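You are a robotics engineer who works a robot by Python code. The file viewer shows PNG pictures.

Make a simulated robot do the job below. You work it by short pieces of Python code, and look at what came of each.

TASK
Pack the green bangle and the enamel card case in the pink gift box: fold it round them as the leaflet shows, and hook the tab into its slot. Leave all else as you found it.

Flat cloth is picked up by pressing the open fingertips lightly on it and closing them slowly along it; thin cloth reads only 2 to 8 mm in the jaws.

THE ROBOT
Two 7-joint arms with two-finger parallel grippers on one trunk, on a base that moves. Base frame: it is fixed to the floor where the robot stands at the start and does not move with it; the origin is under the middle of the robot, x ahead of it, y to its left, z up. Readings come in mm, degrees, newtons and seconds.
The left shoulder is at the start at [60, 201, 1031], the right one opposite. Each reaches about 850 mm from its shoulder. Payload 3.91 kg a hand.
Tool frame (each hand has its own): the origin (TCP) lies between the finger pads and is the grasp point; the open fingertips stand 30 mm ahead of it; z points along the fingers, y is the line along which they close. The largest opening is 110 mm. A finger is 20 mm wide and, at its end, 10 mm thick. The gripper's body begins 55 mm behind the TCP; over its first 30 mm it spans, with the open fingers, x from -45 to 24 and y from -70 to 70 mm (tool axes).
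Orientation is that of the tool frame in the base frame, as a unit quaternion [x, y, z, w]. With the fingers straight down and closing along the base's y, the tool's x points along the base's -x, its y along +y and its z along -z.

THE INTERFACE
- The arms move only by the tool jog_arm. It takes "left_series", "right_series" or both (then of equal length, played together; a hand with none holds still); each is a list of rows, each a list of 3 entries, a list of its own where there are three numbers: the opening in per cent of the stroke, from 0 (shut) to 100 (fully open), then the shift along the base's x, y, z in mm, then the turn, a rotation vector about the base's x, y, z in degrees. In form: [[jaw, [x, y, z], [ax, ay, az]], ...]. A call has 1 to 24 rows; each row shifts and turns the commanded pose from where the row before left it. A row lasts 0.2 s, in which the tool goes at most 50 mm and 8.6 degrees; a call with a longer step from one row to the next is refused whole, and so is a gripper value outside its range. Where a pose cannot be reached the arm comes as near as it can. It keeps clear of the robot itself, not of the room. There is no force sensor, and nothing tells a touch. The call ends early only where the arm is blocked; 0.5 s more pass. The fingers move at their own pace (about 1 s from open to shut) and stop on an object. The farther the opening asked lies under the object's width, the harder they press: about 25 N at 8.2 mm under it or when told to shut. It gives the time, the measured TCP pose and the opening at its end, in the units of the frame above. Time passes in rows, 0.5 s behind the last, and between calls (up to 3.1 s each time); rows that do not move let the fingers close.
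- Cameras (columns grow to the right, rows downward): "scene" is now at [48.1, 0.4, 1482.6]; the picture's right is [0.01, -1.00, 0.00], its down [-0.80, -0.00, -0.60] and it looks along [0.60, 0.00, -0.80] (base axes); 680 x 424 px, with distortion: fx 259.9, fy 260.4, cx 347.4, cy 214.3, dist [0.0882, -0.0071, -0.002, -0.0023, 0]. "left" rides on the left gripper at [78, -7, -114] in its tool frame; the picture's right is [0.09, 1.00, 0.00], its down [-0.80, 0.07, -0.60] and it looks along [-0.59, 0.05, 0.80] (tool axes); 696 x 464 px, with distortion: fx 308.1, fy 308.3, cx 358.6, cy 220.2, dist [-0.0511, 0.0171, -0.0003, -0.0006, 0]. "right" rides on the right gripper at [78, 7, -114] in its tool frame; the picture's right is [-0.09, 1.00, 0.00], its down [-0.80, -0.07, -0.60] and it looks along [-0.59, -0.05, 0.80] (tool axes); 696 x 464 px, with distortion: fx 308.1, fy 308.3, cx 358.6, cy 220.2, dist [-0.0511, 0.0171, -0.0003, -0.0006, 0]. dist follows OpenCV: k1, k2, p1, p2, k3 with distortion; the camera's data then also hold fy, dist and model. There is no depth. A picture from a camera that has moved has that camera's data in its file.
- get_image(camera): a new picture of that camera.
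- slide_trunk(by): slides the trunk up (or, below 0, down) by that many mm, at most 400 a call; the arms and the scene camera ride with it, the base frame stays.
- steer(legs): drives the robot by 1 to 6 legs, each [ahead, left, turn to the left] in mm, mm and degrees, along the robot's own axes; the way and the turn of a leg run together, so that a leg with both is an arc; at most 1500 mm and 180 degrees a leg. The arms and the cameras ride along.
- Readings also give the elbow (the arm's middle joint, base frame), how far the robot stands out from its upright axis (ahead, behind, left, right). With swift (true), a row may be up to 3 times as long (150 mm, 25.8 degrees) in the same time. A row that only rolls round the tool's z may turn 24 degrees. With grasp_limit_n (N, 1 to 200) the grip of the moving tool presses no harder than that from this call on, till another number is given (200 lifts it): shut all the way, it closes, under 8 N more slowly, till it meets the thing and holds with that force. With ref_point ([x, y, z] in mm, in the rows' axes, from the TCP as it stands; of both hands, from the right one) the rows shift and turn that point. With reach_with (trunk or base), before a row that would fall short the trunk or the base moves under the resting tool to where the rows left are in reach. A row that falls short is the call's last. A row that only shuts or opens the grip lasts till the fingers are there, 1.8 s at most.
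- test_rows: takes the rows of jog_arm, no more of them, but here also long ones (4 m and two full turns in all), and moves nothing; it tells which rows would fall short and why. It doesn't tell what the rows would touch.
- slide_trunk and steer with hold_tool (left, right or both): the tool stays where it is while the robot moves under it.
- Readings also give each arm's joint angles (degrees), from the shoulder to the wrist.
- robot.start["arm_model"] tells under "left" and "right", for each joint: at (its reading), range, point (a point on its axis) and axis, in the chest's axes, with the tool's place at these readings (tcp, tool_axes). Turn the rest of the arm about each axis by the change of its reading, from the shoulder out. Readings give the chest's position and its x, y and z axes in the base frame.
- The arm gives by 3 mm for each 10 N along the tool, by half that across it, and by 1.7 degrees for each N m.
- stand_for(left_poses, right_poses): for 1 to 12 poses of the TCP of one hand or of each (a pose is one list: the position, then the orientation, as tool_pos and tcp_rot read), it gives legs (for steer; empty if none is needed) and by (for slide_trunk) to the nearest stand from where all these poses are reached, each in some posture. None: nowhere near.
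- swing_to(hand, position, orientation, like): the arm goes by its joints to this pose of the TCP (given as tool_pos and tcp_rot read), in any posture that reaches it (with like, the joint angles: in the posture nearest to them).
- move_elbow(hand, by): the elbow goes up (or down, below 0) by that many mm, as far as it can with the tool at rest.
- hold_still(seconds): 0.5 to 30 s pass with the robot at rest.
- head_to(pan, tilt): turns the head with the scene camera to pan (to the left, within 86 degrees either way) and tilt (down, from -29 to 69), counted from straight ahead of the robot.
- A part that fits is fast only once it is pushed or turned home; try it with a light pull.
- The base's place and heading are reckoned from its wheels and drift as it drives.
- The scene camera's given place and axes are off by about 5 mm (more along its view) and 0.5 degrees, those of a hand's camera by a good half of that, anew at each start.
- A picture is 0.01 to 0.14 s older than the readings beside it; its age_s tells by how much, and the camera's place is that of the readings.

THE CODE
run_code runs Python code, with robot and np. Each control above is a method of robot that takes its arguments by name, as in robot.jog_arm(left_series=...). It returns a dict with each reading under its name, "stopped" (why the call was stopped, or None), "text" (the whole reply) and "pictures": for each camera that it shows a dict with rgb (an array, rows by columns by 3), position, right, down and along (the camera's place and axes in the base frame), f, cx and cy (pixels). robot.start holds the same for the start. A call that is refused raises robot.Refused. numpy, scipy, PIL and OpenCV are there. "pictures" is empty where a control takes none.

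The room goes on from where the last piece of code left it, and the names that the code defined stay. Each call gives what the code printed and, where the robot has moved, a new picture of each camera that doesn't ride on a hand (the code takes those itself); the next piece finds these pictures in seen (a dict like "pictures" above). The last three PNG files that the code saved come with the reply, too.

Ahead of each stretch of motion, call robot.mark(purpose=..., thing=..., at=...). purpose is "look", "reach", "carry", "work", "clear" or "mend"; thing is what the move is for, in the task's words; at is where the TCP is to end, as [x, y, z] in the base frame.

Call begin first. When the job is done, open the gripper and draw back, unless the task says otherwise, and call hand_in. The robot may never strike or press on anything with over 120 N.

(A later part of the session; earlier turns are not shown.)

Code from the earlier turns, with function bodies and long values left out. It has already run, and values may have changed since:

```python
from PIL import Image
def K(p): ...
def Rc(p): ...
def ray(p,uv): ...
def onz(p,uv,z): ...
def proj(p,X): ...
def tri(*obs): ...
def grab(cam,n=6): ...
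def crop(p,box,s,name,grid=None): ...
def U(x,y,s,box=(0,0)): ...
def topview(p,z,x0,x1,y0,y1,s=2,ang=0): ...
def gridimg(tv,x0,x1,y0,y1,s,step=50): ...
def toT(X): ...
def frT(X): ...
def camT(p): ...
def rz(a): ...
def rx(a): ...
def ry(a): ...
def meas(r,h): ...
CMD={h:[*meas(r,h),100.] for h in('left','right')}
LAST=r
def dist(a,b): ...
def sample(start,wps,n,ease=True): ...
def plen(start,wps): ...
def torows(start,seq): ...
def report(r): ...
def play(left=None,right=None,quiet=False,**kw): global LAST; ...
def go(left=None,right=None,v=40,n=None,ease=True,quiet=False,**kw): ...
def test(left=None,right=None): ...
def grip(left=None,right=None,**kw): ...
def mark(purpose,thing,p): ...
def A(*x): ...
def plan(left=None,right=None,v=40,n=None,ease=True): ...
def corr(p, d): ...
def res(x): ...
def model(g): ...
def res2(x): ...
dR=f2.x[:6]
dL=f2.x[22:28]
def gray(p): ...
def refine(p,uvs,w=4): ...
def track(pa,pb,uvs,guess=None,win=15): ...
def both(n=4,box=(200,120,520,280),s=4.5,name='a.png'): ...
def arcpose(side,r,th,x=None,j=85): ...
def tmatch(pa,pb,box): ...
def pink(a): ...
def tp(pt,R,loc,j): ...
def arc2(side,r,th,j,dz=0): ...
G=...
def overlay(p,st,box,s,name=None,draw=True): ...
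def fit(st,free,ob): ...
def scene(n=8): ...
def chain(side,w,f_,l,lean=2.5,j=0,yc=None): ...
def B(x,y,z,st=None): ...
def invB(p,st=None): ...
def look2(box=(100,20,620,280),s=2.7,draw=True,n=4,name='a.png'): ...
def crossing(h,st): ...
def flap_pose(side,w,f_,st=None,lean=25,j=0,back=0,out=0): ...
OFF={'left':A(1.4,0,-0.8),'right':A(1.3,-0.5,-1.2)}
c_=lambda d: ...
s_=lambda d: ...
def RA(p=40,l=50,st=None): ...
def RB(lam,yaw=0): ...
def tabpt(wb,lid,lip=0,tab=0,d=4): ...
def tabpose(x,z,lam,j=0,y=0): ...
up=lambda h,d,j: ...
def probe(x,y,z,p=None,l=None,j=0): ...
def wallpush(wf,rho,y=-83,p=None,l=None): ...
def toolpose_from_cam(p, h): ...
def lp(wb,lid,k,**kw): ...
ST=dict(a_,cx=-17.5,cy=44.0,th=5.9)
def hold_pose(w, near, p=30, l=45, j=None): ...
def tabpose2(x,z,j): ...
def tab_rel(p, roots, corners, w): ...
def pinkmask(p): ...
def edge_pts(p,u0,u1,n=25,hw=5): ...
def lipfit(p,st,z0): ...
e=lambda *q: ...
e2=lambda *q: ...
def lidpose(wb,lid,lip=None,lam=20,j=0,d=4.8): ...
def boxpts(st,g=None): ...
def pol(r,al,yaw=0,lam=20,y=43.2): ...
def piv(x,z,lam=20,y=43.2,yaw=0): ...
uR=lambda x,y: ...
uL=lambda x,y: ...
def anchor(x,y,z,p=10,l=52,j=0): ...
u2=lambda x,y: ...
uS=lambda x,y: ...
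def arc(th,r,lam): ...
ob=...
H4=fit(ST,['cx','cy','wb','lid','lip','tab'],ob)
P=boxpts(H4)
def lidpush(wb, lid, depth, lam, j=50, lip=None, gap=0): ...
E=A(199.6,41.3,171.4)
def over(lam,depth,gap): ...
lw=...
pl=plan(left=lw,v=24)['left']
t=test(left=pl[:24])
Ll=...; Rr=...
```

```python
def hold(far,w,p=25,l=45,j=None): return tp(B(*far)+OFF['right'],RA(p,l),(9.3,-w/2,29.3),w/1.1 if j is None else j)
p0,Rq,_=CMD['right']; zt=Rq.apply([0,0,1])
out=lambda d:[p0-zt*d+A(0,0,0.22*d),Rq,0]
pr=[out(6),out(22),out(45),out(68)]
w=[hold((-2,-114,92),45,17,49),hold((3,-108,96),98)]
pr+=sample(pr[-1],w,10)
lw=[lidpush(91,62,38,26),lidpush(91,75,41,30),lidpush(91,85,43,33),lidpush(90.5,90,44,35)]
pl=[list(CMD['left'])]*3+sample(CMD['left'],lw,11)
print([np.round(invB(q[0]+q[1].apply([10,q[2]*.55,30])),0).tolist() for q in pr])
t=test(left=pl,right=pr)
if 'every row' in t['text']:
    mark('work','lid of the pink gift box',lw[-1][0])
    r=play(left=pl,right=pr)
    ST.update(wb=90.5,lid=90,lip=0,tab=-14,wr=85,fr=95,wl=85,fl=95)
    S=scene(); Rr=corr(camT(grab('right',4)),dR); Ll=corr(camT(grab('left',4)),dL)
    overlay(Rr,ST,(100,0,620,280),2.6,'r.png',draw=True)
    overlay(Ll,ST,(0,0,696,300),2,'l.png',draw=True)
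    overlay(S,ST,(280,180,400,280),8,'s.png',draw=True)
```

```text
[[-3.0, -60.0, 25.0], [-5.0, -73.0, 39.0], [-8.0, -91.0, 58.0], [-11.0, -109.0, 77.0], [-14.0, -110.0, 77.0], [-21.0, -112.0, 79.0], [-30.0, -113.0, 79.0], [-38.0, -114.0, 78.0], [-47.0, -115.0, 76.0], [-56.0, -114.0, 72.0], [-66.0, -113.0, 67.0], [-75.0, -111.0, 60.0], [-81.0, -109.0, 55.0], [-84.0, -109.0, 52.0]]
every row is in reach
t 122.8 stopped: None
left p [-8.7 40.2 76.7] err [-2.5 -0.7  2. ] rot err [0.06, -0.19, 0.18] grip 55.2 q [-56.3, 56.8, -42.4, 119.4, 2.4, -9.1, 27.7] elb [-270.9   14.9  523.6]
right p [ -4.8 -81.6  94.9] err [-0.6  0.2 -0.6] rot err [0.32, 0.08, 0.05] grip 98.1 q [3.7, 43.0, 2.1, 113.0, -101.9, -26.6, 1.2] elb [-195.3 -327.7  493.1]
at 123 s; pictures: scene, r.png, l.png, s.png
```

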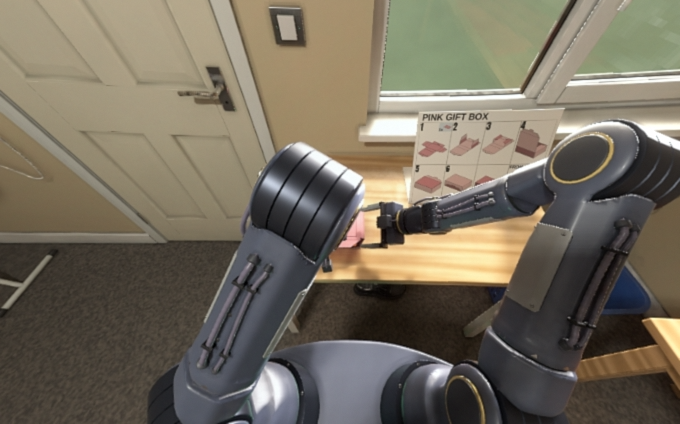

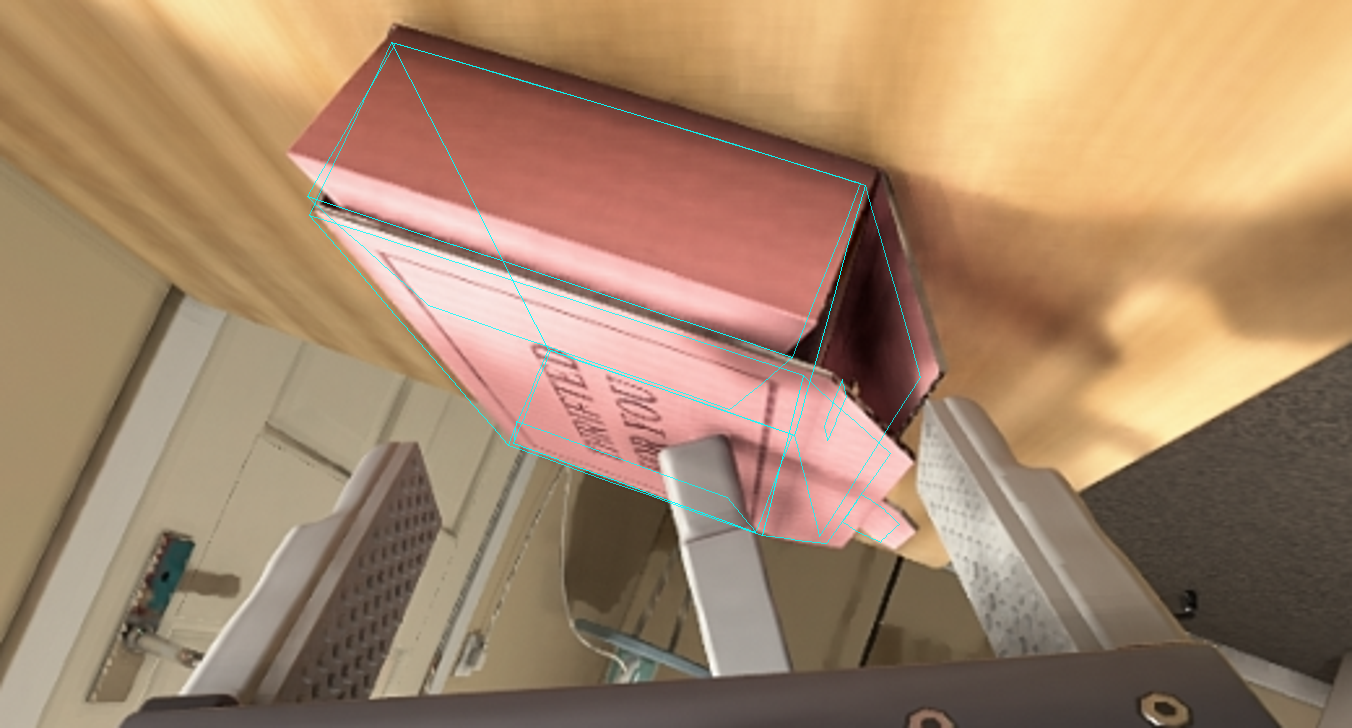

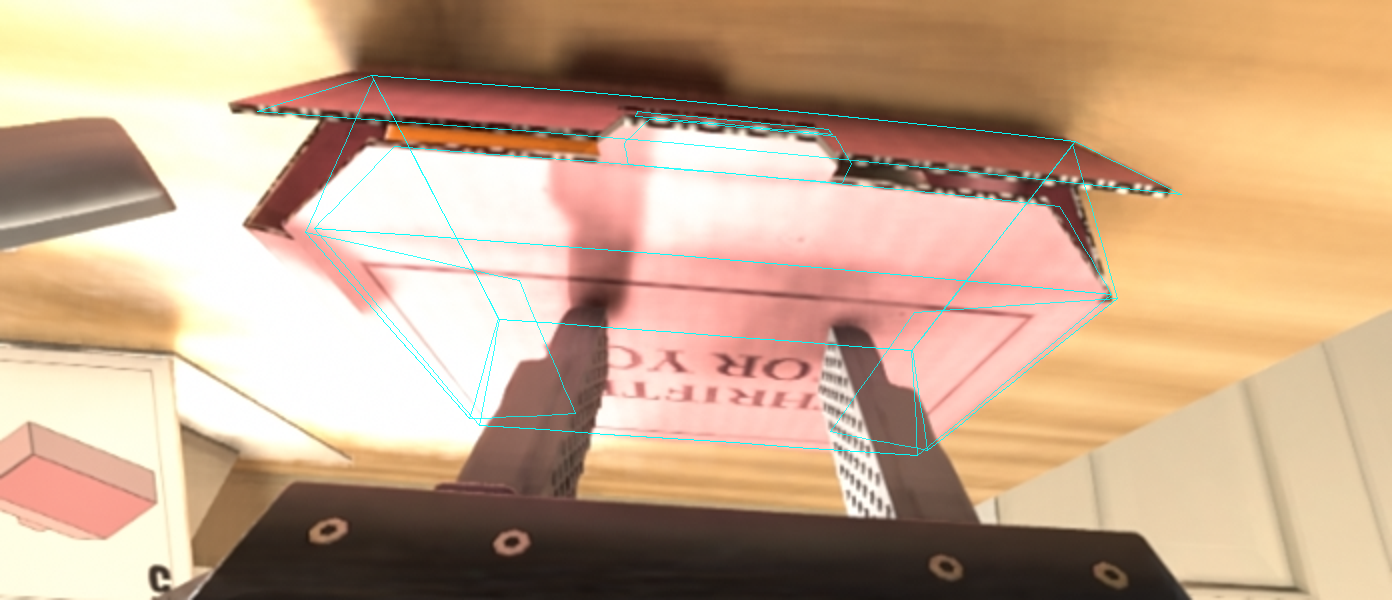

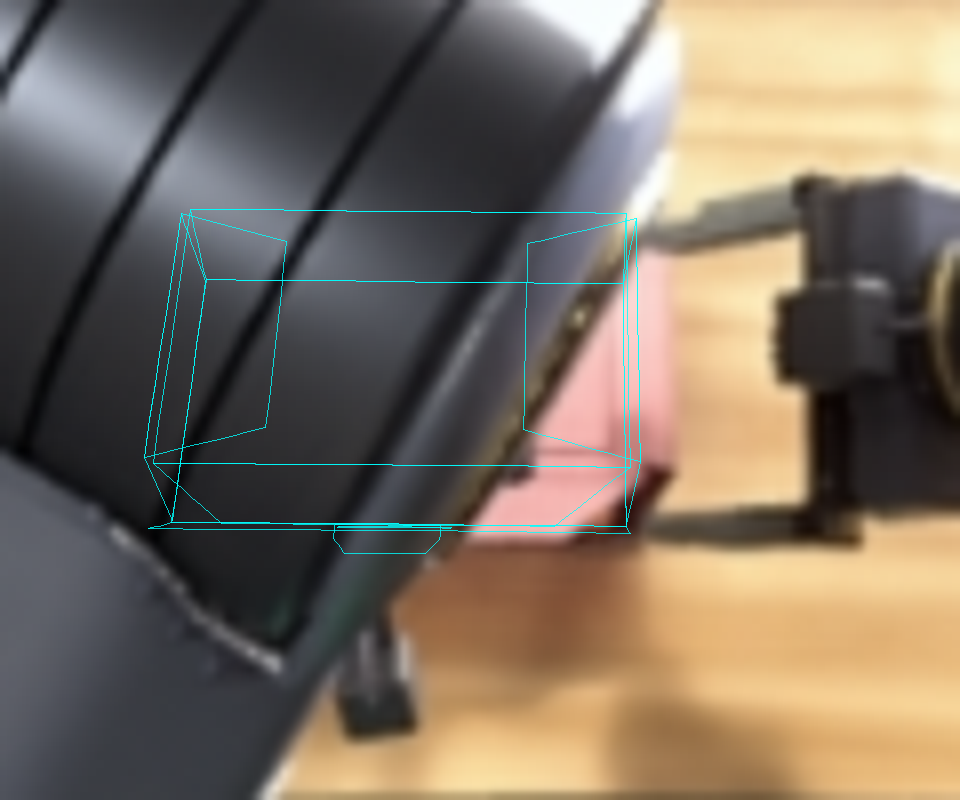

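```python
uR=lambda x,y:U(x,y,2.6,(100,0)); uL=lambda x,y:U(x,y,2)
ob=[(Rr,k,uR(*v)) for k,v in dict(rbF=(394,26),rwF=(290,153),rwN=(816,325),rbN=(878,170),bwR=(314,204),lidR=(829,376),lipR=(911,460),fwR=(939,372),ttR=(914,529)).items()]
ob+=[(Ll,k,uL(*v)) for k,v in dict(rwN=(247,225),fwR=(231,107),fwL=(1172,191),bNR=(358,72),bNL=(1070,141),lipR=(375,141),lipL=(1052,202),lidL=(1108,296),lidR=(284,220),ttR=(624,113),ttL=(817,129),tbR=(600,155),tbL=(838,177)).items()]
H5=fit(ST,['cx','cy','th','z','wb','lid','lip','tab','wf','wr'],ob)
H5['fr']=100
overlay(Rr,H5,(190,0,470,230),4.8,'r.png',draw=True)
overlay(Rr,H5,(190,0,470,230),4.8,'r2.png',draw=False)
overlay(Ll,H5,(90,10,610,240),2.7,'l.png',draw=False)
P=boxpts(H5); print({k:np.round(invB(P[k],H5),1).tolist() for k in('rwN','lidR','lipR','ttR','fwR')})
p,Rm=meas(LAST,'left'); print(invB(p+Rm.apply([10,0,30]),H5))
```

```text
{'cx': 45.3, 'cy': 37.4, 'th': 0.1, 'z': -3.2, 'wb': 92.9, 'lid': 87.0, 'lip': -0.3, 'tab': -15.2, 'wf': 56.6, 'wr': 73.6} res [0.5, 2.3, -1.2, 1.0, -2.3, 1.0, -2.8, 2.6, 0.1, 2.0, -3.4, 1.8, -2.1, 0.2, -2.5, 0.8, -1.8, 1.2, -0.1, -4.2, 1.3, -2.7, -1.5, 0.0, -1.8, -1.7, -3.0, -1.2, -4.9, -2.1, 0.6, -0.4, -1.0, -2.3, 1.4, 0.4, 1.4, -1.0, 1.7, 0.4, 3.7, 0.7, -4.8, 0.0]
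{'rwN': [-59.5, -103.8, 44.9], 'lidR': [-64.9, -90.6, 49.1], 'lipR': [-90.9, -62.0, 49.3], 'ttR': [-104.8, -15.0, 53.1], 'fwR': [-86.7, -90.6, 39.5]}
[-44.9   2.9  49.7]
at 123 s; pictures: r.png, r2.png, l.png
```

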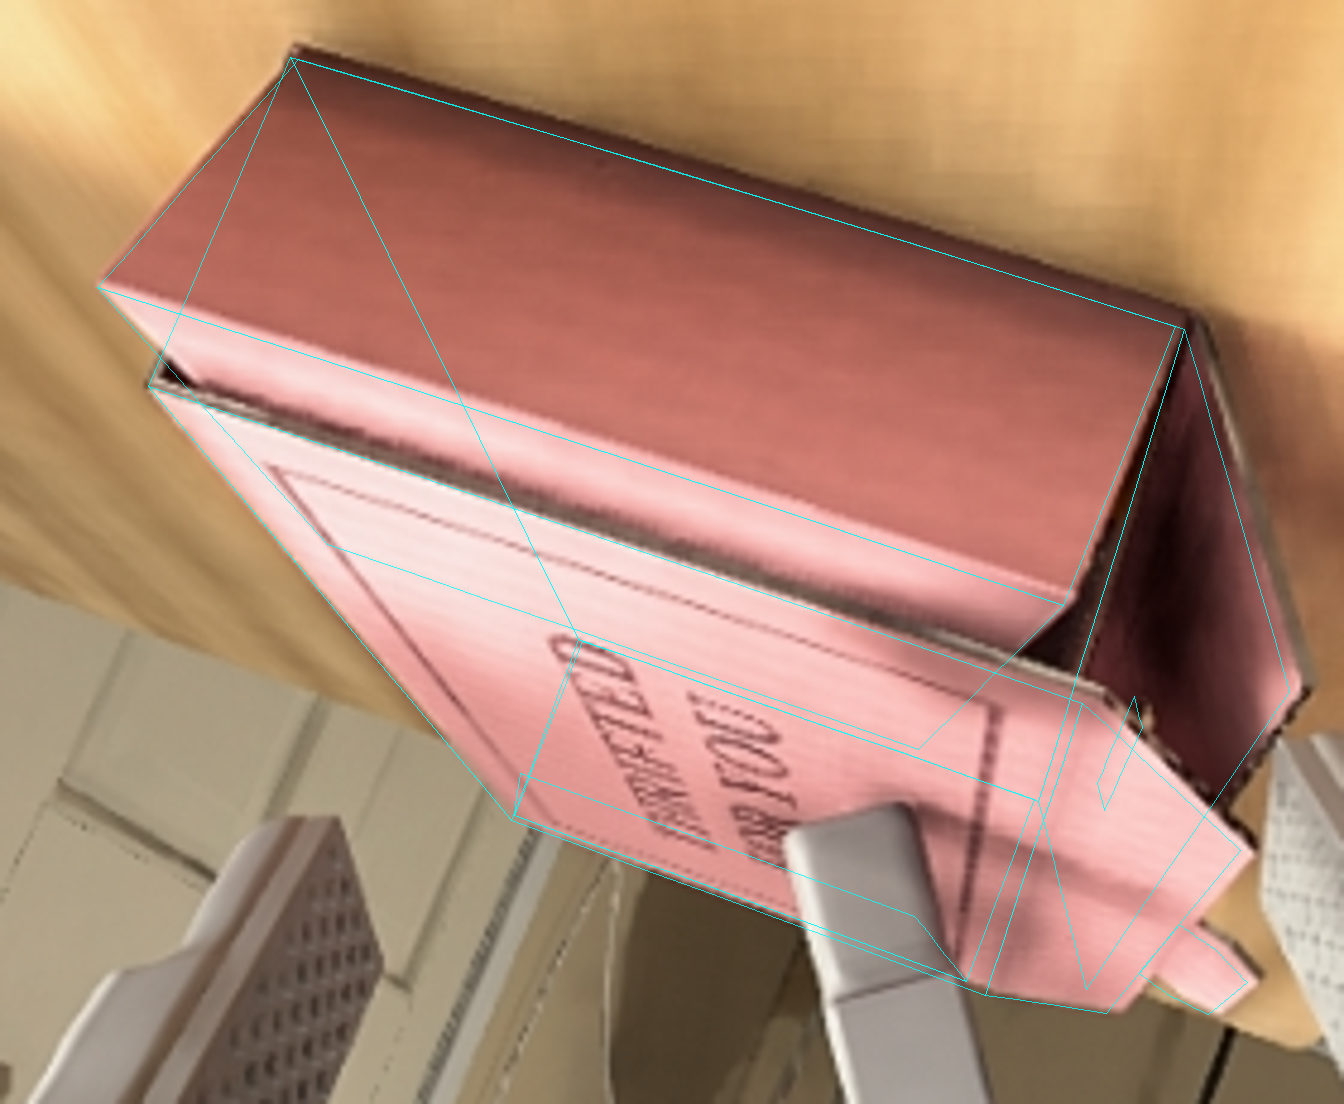

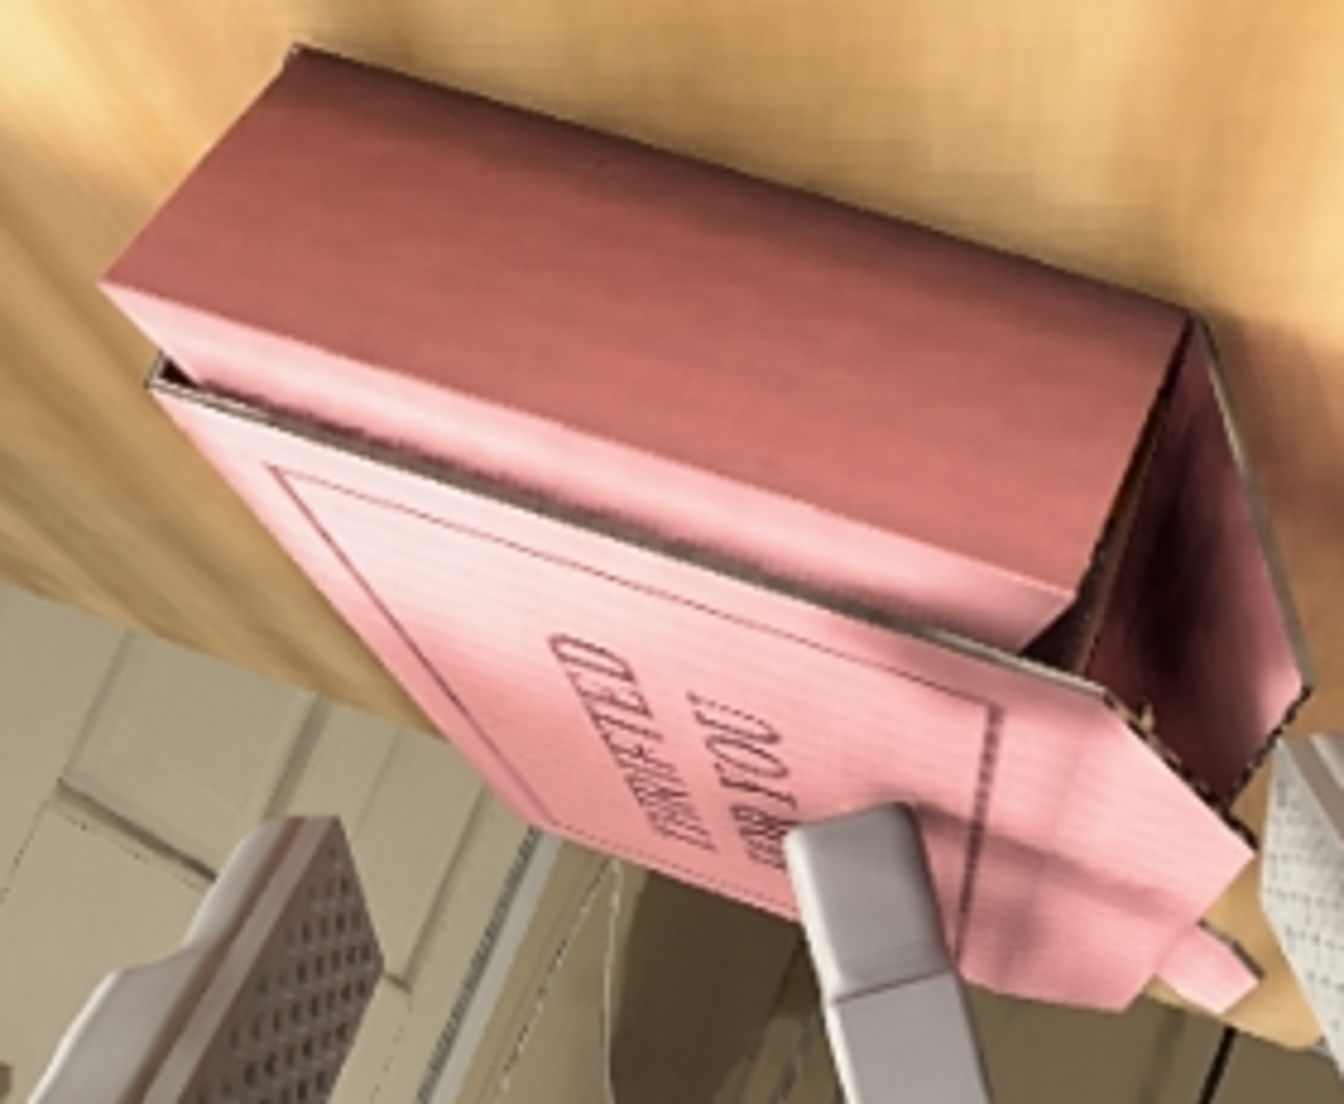

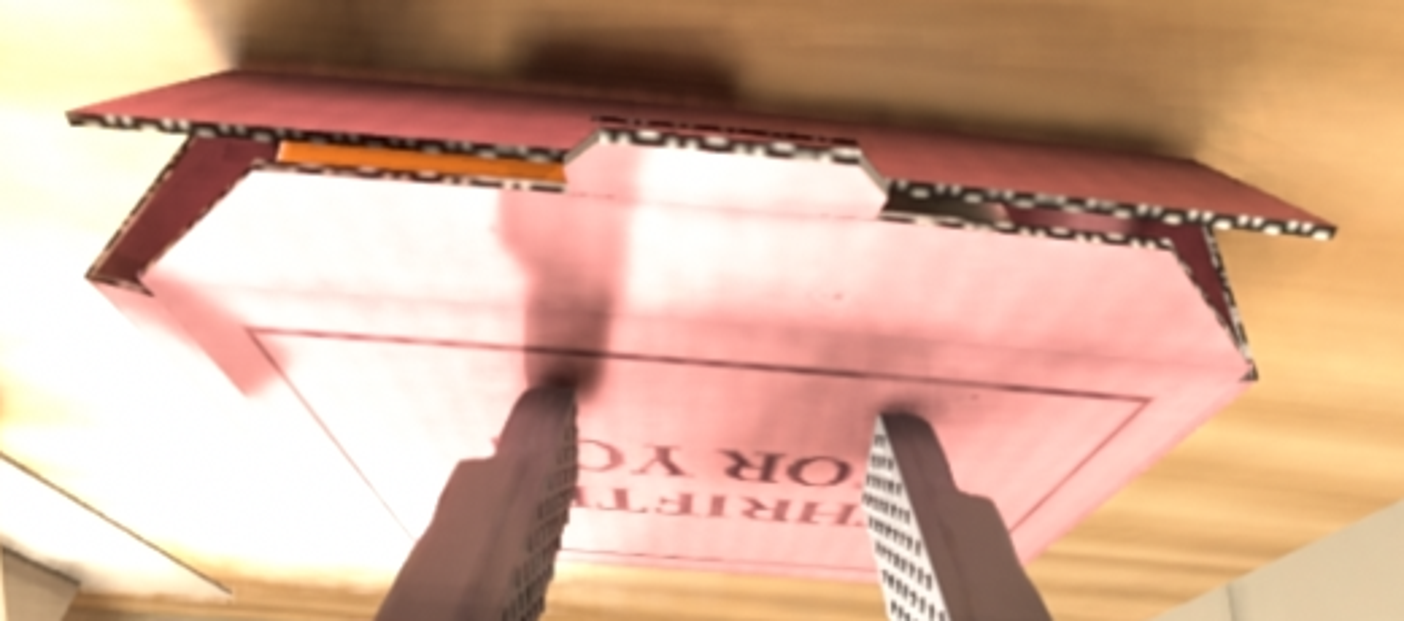

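```python
ST.update(H5); ST.update(z=-3.3,wl=86,fl=94)
def nearup(x,y,z,w=98,p=25,l=45): return tp(B(x,y,z)+OFF['right'],RA(p,l),(-9.3,w/2,29.3),w/1.1)
print(invB(CMD['right'][0]+CMD['right'][1].apply([-9.3,49,29.3])))
pr=sample(CMD['right'],[nearup(-70,-111,56),nearup(-46,-112,38),nearup(-40,-104,35)],6)
pr+=[nearup(-40,y,z) for y,z in((-97,35),(-90,34.3),(-84,33),(-79,31.8),(-76.5,31),(-76.5,31),(-82,32.5),(-93,34.5))]
pr+=sample(pr[-1],[nearup(-48,-104,35),nearup(-72,-106,33),nearup(-88,-99,30),hold((3,-100,58),98)],6)
pL0=CMD['left']; 
pl=[[pL0[0]+A(0,0,-2)*min(1,(i+1)/4),pL0[1],50] for i in range(len(pr))]
t=test(left=pl,right=pr)
if 'every row' in t['text']:
    mark('mend','side wall of the pink gift box',nearup(-40,-76.5,31)[0])
    r=play(left=pl,right=pr)
    ST.update(wr=86,fr=94)
    Rr=corr(camT(grab('right',4)),dR); Ll=corr(camT(grab('left',4)),dL)
    overlay(Rr,ST,(100,0,620,280),2.6,'r.png',draw=True)
    overlay(Ll,ST,(90,10,610,240),2.7,'l.png',draw=True)
```

```text
[-88.3 -92.1  65.3]
every row is in reach
t 127.3 stopped: None
left p [-5.8 39.9 75.9] err [ 0.3 -1.   3.2] rot err [0.07, -0.41, 0.3] grip 54.8 q [-56.5, 57.0, -42.5, 119.3, 2.6, -9.0, 27.8] elb [-268.5   15.2  519.4]
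right p [ -6.3 -77.1  57.5] err [-0.1  0.2 -0. ] rot err [0.3, 0.05, -0.02] grip 98.1 q [8.1, 49.3, 5.6, 112.1, -93.9, -23.9, -10.7] elb [-171.5 -338.2  463.2]
at 127 s; pictures: scene, r.png, l.png
```

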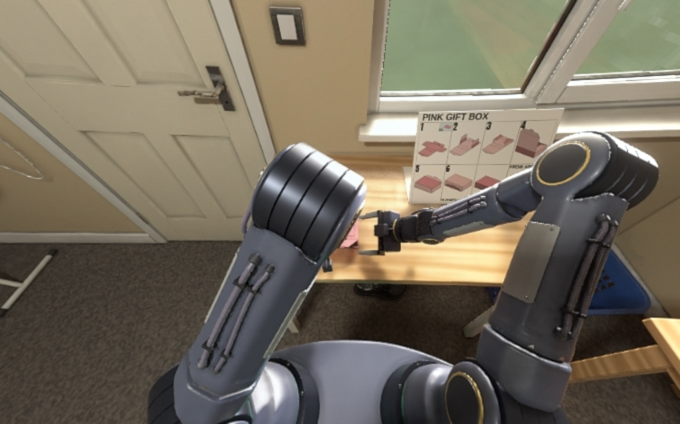

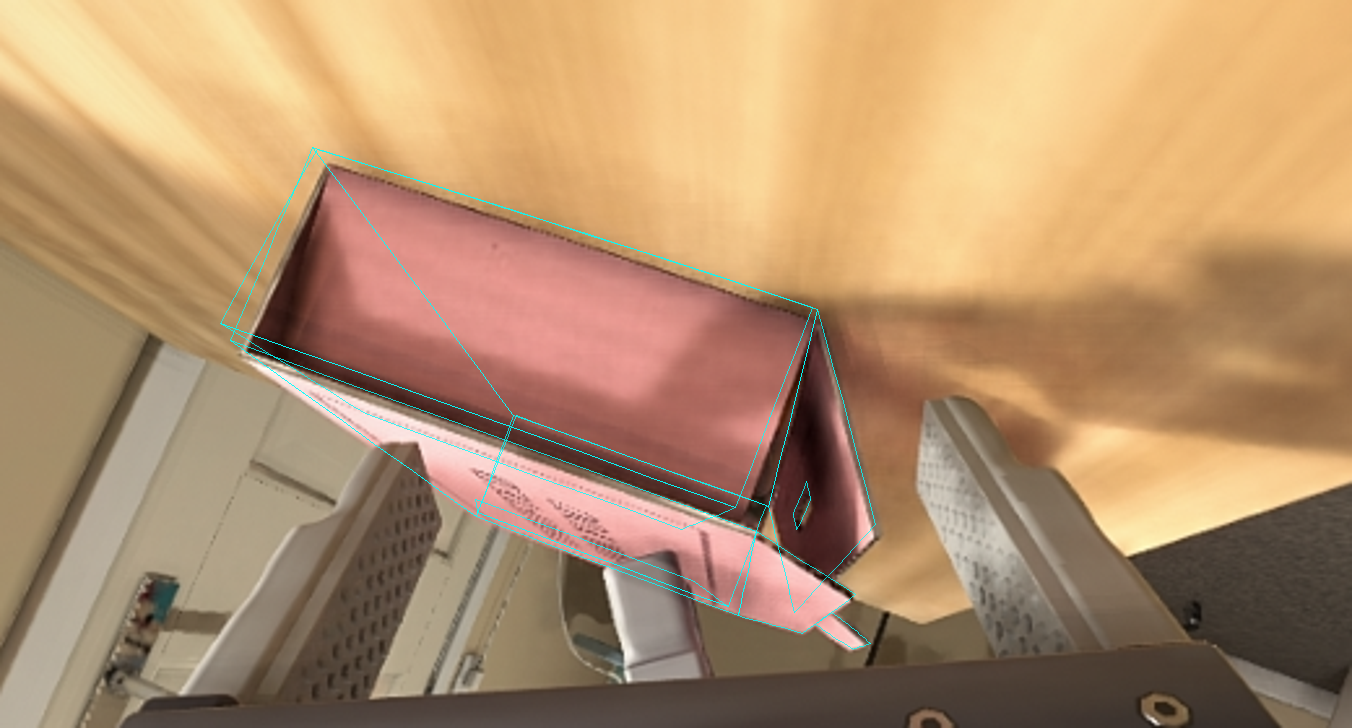

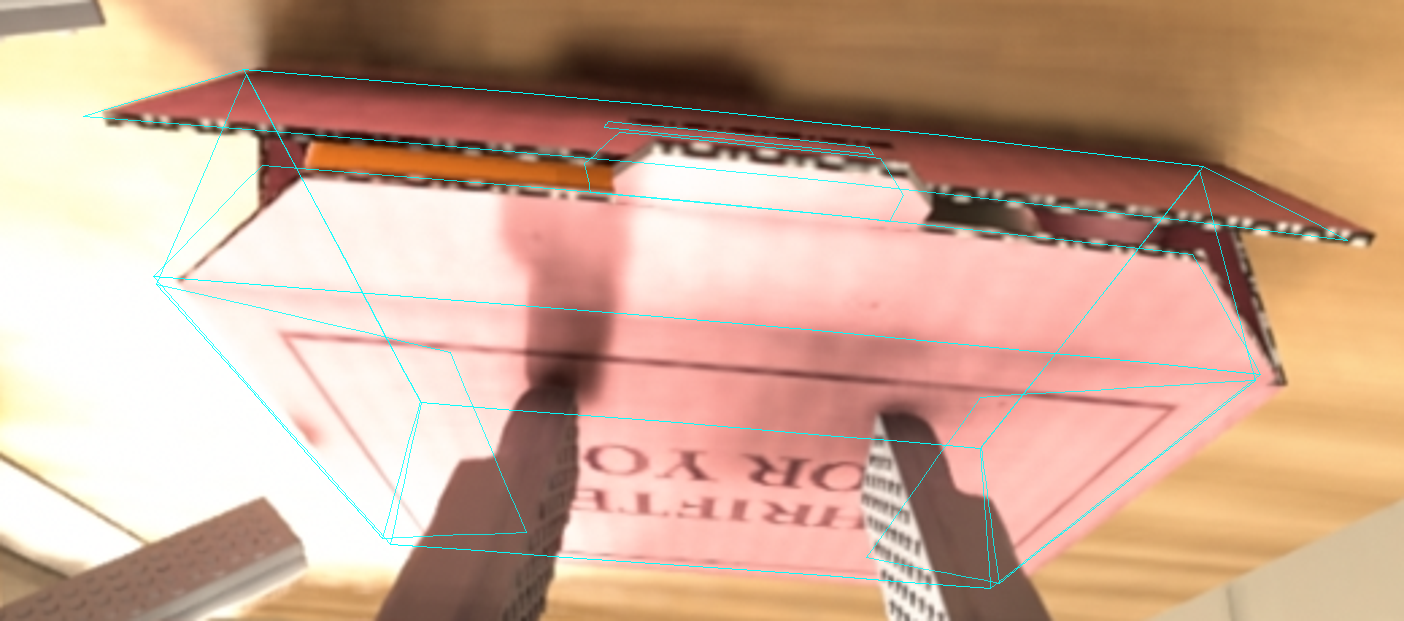

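```python
Rr=corr(camT(grab('right',8)),dR)
im=overlay(Rr,ST,(180,50,450,260),5,draw=False); a=np.array(im).astype(float); Image.fromarray(np.uint8(255*(a/255)**0.6)).save('r.png')
im=overlay(Ll,ST,(110,20,270,200),6,draw=False); im.save('l.png')
uL=lambda x,y:U(x,y,2.7,(90,10))
ob=[(Rr,k,uR(*v)) for k,v in dict(bFR=(328,164),bNR=(817,316),bwR=(243,353),lidR=(761,538),lipR=(851,599),fwR=(879,537),ttR=(867,645)).items()]
ob+=[(Ll,k,uL(*v)) for k,v in dict(fwR=(105,120),fwL=(1374,238),bNR=(268,70),bNL=(1224,167),lipR=(298,177),lipL=(1202,255),lidL=(1272,378),lidR=(181,280),ttR=(652,145),ttL=(907,165),tbR=(612,197),tbL=(930,227),lwN=(1284,383)).items()]
H6=fit(ST,['cx','cy','th','z','wb','lid','lip','tab','wf','wl'],ob)
```

```text
{'cx': 44.5, 'cy': 41.2, 'th': 0.1, 'z': -2.8, 'wb': 91.2, 'lid': 89.0, 'lip': -0.9, 'tab': -16.0, 'wf': 56.5, 'wl': 84.7} res [-2.0, -1.1, 0.6, 1.8, -2.4, -1.4, -3.1, -1.7, -0.0, -1.3, -1.4, -1.9, -0.5, -0.2, 0.2, -1.4, 0.7, 1.3, -2.3, -0.3, 0.2, 0.2, -1.8, -2.3, 4.9, 1.8, 2.4, -0.2, -0.5, 0.1, -0.1, -1.1, 1.4, 1.2, 2.7, 0.5, -5.4, -0.0, 0.0, -0.2]
at 127 s; pictures: r.png, l.png
```

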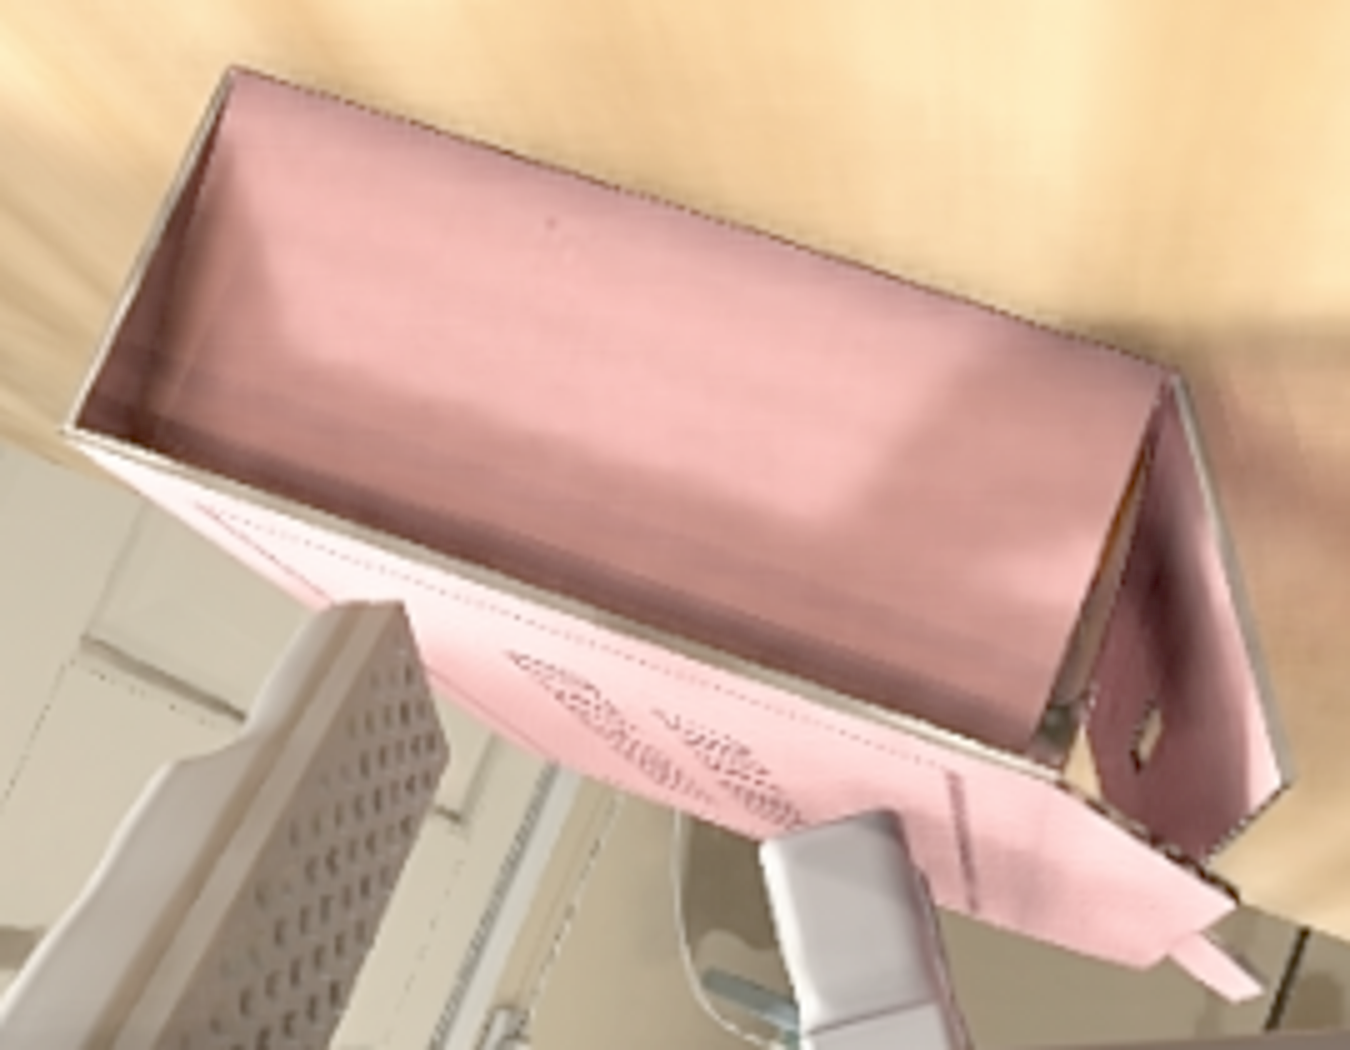

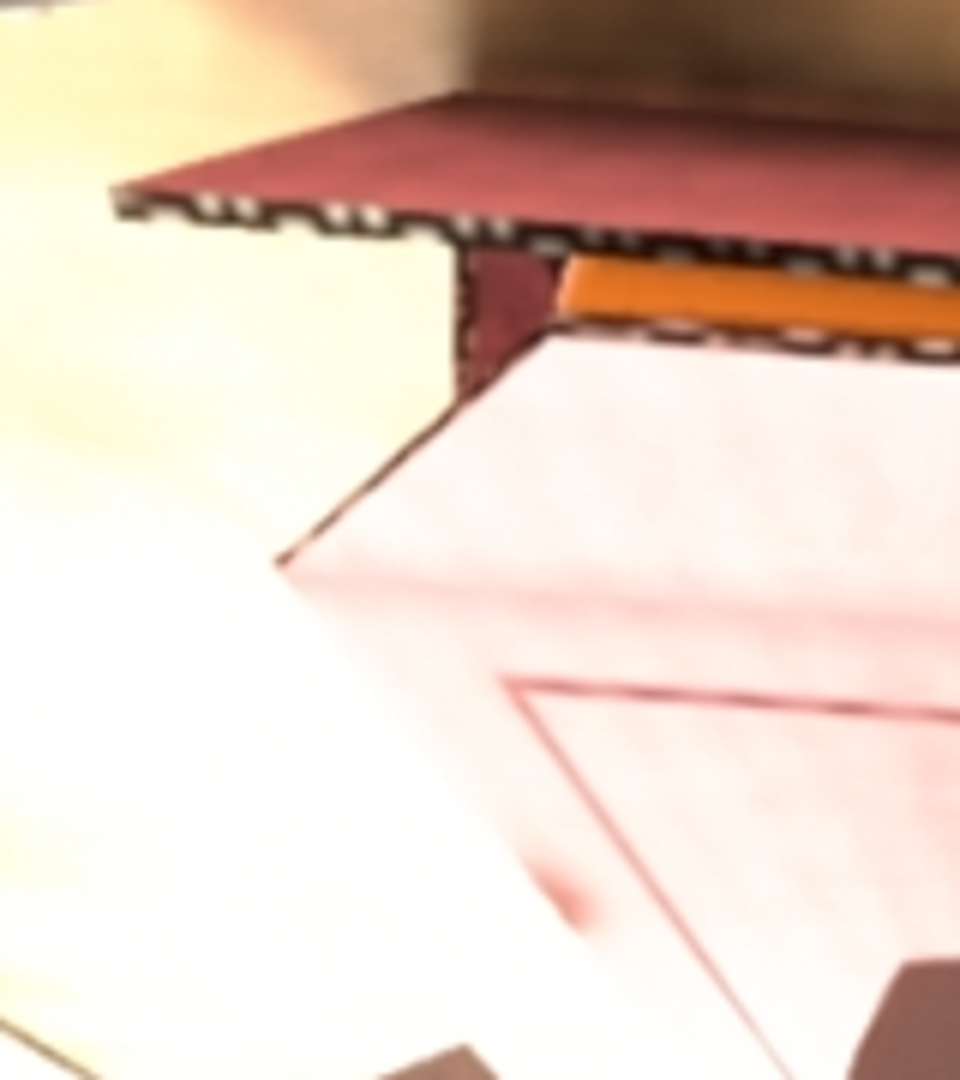

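```python
ST.update(H6); ST.update(z=-3.3)
def onx(p,uv,xb):
    o,d=ray(p,uv); o2=invB(o); d2=rz(-ST['th']).apply(d); return o2+d2*(xb-o2[0])/d2[0]
q=onx(Ll,U(462,390,6,(110,20)),-59.5); print(q,np.degrees(np.arctan2(q[2],-(q[1]+91.3))))
pL0=CMD['left']
mark('mend','side wall of the pink gift box',pL0[0]+A(4.5,0,1.2))
r=play(left=[[pL0[0]+A(2.2,0,0.6),pL0[1],50],[pL0[0]+A(4.5,0,1.2),pL0[1],50]])
ST.update(wb=89,lid=91,wr=88,fr=92)
Rr=corr(camT(grab('right',4)),dR); Ll=corr(camT(grab('left',4)),dL)
overlay(Rr,ST,(100,0,620,280),2.6,'r.png',draw=True)
overlay(Ll,ST,(90,10,610,240),2.7,'l.png',draw=True)
```

```text
[-59.5 -84.1  29.3] 103.76815929762772
t 128.1 stopped: None
left p [-3.2 40.9 76.3] err [-1.5 -0.   2.4] rot err [0.14, -0.03, 0.22] grip 55.0 q [-55.8, 56.8, -42.2, 118.6, 2.2, -8.3, 27.6] elb [-264.7   19.4  519.2]
right p [ -6.2 -76.8  57.1] err [ 0.   0.4 -0.4] rot err [0.3, 0.05, -0.02] grip 98.1 q [8.0, 49.4, 5.6, 112.0, -93.9, -23.9, -10.7] elb [-171.5 -338.2  463.2]
at 128 s; pictures: scene, r.png, l.png
```

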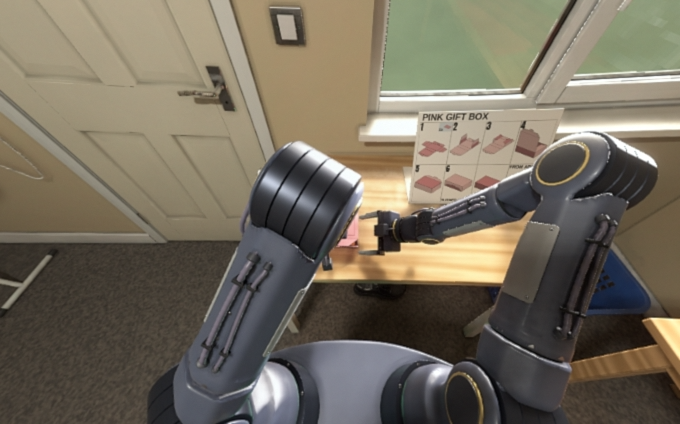

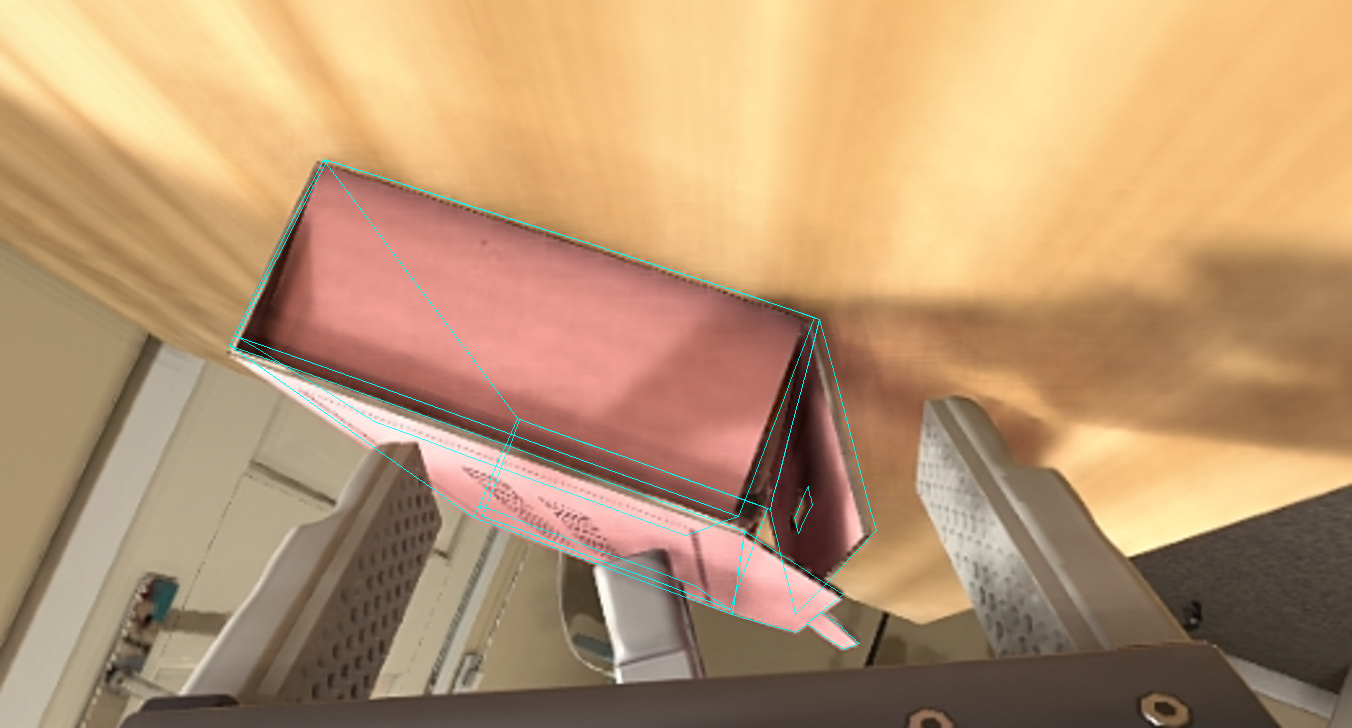

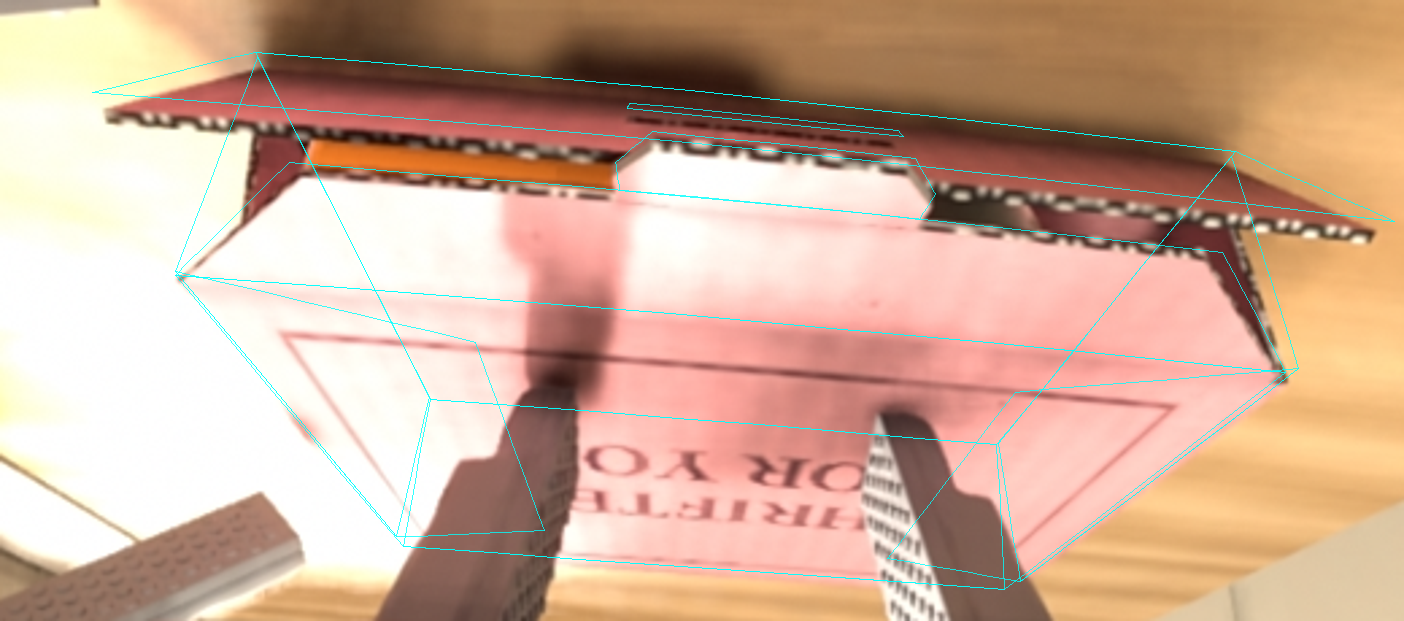

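```python
ob=[(Rr,k,uR(*v)) for k,v in dict(bFR=(320,160),bNR=(808,316),bwR=(231,351),lidR=(750,535),lipR=(841,597),fwR=(869,536),ttR=(857,644)).items()]
ob+=[(Ll,k,uL(*v)) for k,v in dict(fwR=(105,117),fwL=(1374,236),bNR=(268,69),bNL=(1224,165),lipR=(298,176),lipL=(1206,254),lidL=(1276,377),lidR=(181,279),ttR=(652,144),ttL=(907,164),tbR=(612,196),tbL=(930,226),lwN=(1286,381)).items()]
H6=fit(ST,['cx','cy','th','z','wb','lid','lip','tab','wf','wl'],ob); ST.update(H6); ST.update(z=-3.3)
for uv in((247,205),(255,140)):
    q=onx(Ll,uL(*uv),-59.5); print(q,np.degrees(np.arctan2(q[2],-(q[1]+91.3))))
print(onx(Ll,uL(268,69),-60.6),onx(Ll,uL(1224,165),-60.6))
ST.update(wr=98,fr=88)
overlay(Rr,ST,(180,50,450,260),5,'r.png',draw=True)
p,Rm=meas(LAST,'left'); print(invB(p+Rm.apply([10,0,30])))
p,Rm=meas(LAST,'right'); print(invB(p+Rm.apply([10,-49,30])),invB(p+Rm.apply([10,49,30])),invB(p+Rm.apply([-10,49,30])))
```

```text
{'cx': 47.1, 'cy': 41.0, 'th': -0.1, 'z': -2.7, 'wb': 90.9, 'lid': 89.3, 'lip': -1.5, 'tab': -16.1, 'wf': 56.9, 'wl': 85.0} res [-2.9, -0.9, -0.0, 0.7, -2.4, -1.9, -3.7, -1.8, -0.6, -1.2, -2.4, -2.5, -0.5, -0.3, -0.6, -1.3, 1.8, 1.4, -2.9, -0.9, 0.8, 0.3, -2.3, -2.5, 4.5, 1.8, 1.7, -0.3, -1.2, -0.2, 0.3, -1.1, 2.3, 1.3, 3.0, 0.3, -4.6, -0.1, 0.0, -0.2]
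[-59.5 -86.   30.6] 99.87787201754489
[-59.5 -88.1  16.5] 100.98982797558904
[-60.6 -89.1   1. ] [-60.6  90.2   0.5]
[-41.3   0.   49.3]
[   3.1 -103.6   55.5] [ -85.7 -103.5   14.2] [-91.7 -89.4  27.1]
at 128 s; pictures: r.png
```

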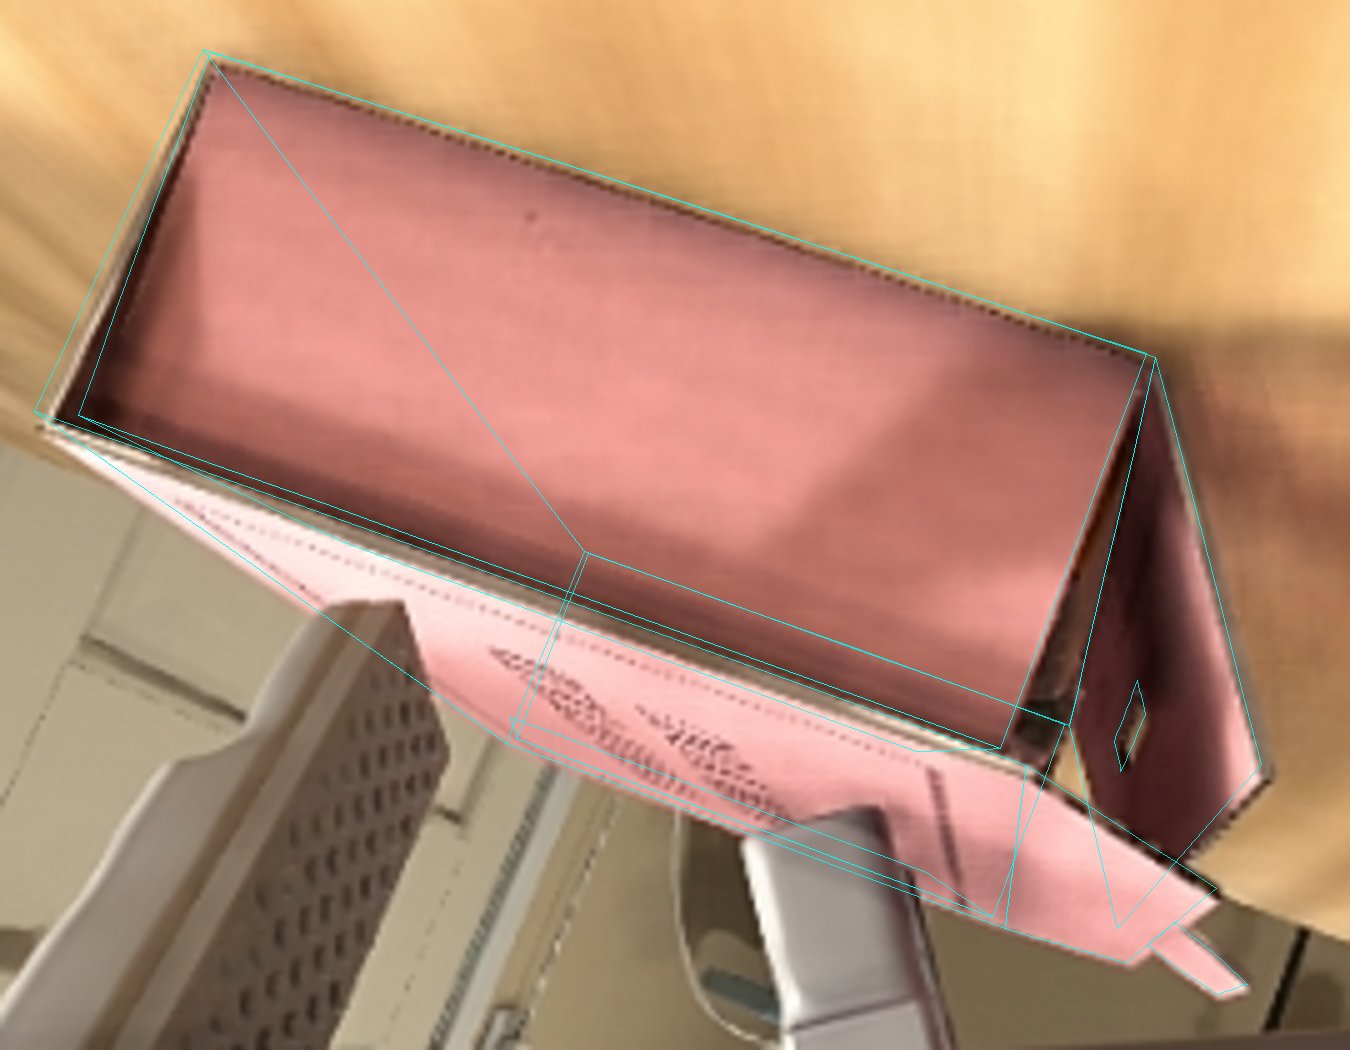

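```python
ST.update(wr=96)
FX,FY=7,-85.5
pr=sample(CMD['right'],[hold((5,-92,58.5),96),hold((FX,FY,56),92)],4)+[hold((FX,FY,z),92) for z in(52.5,49.8,48.3)]
pr+=[hold((FX,FY,48.3),w) for w in(88.4,84.8,81.2,77.6,74)]
t=test(right=pr)
if 'every row' in t['text']:
    mark('work','front wall of the pink gift box',pr[-1][0])
    r=play(right=pr)
    ST.update(wf=89)
    Rr=corr(camT(grab('right',4)),dR); Ll=corr(camT(grab('left',4)),dL)
    overlay(Rr,ST,(100,20,620,300),2.6,'r.png',draw=True)
    overlay(Ll,ST,(90,10,610,240),2.7,'l.png',draw=True)
```

```text
every row is in reach
t 130.8 stopped: None
left p [-2.2 39.8 76.1] err [-0.6 -1.1  2.2] rot err [0.03, -0.2, 0.28] grip 55.0 q [-55.8, 57.0, -42.2, 118.4, 2.3, -8.4, 27.6] elb [-262.8   17.8  519. ]
right p [  7.5 -58.4  54.7] err [-2.8  0.7  1.8] rot err [0.23, -0.61, 0.33] grip 76.4 q [6.0, 51.8, 6.6, 108.9, -92.6, -22.3, -10.4] elb [-157.8 -328.3  452.8]
at 131 s; pictures: scene, r.png, l.png
```

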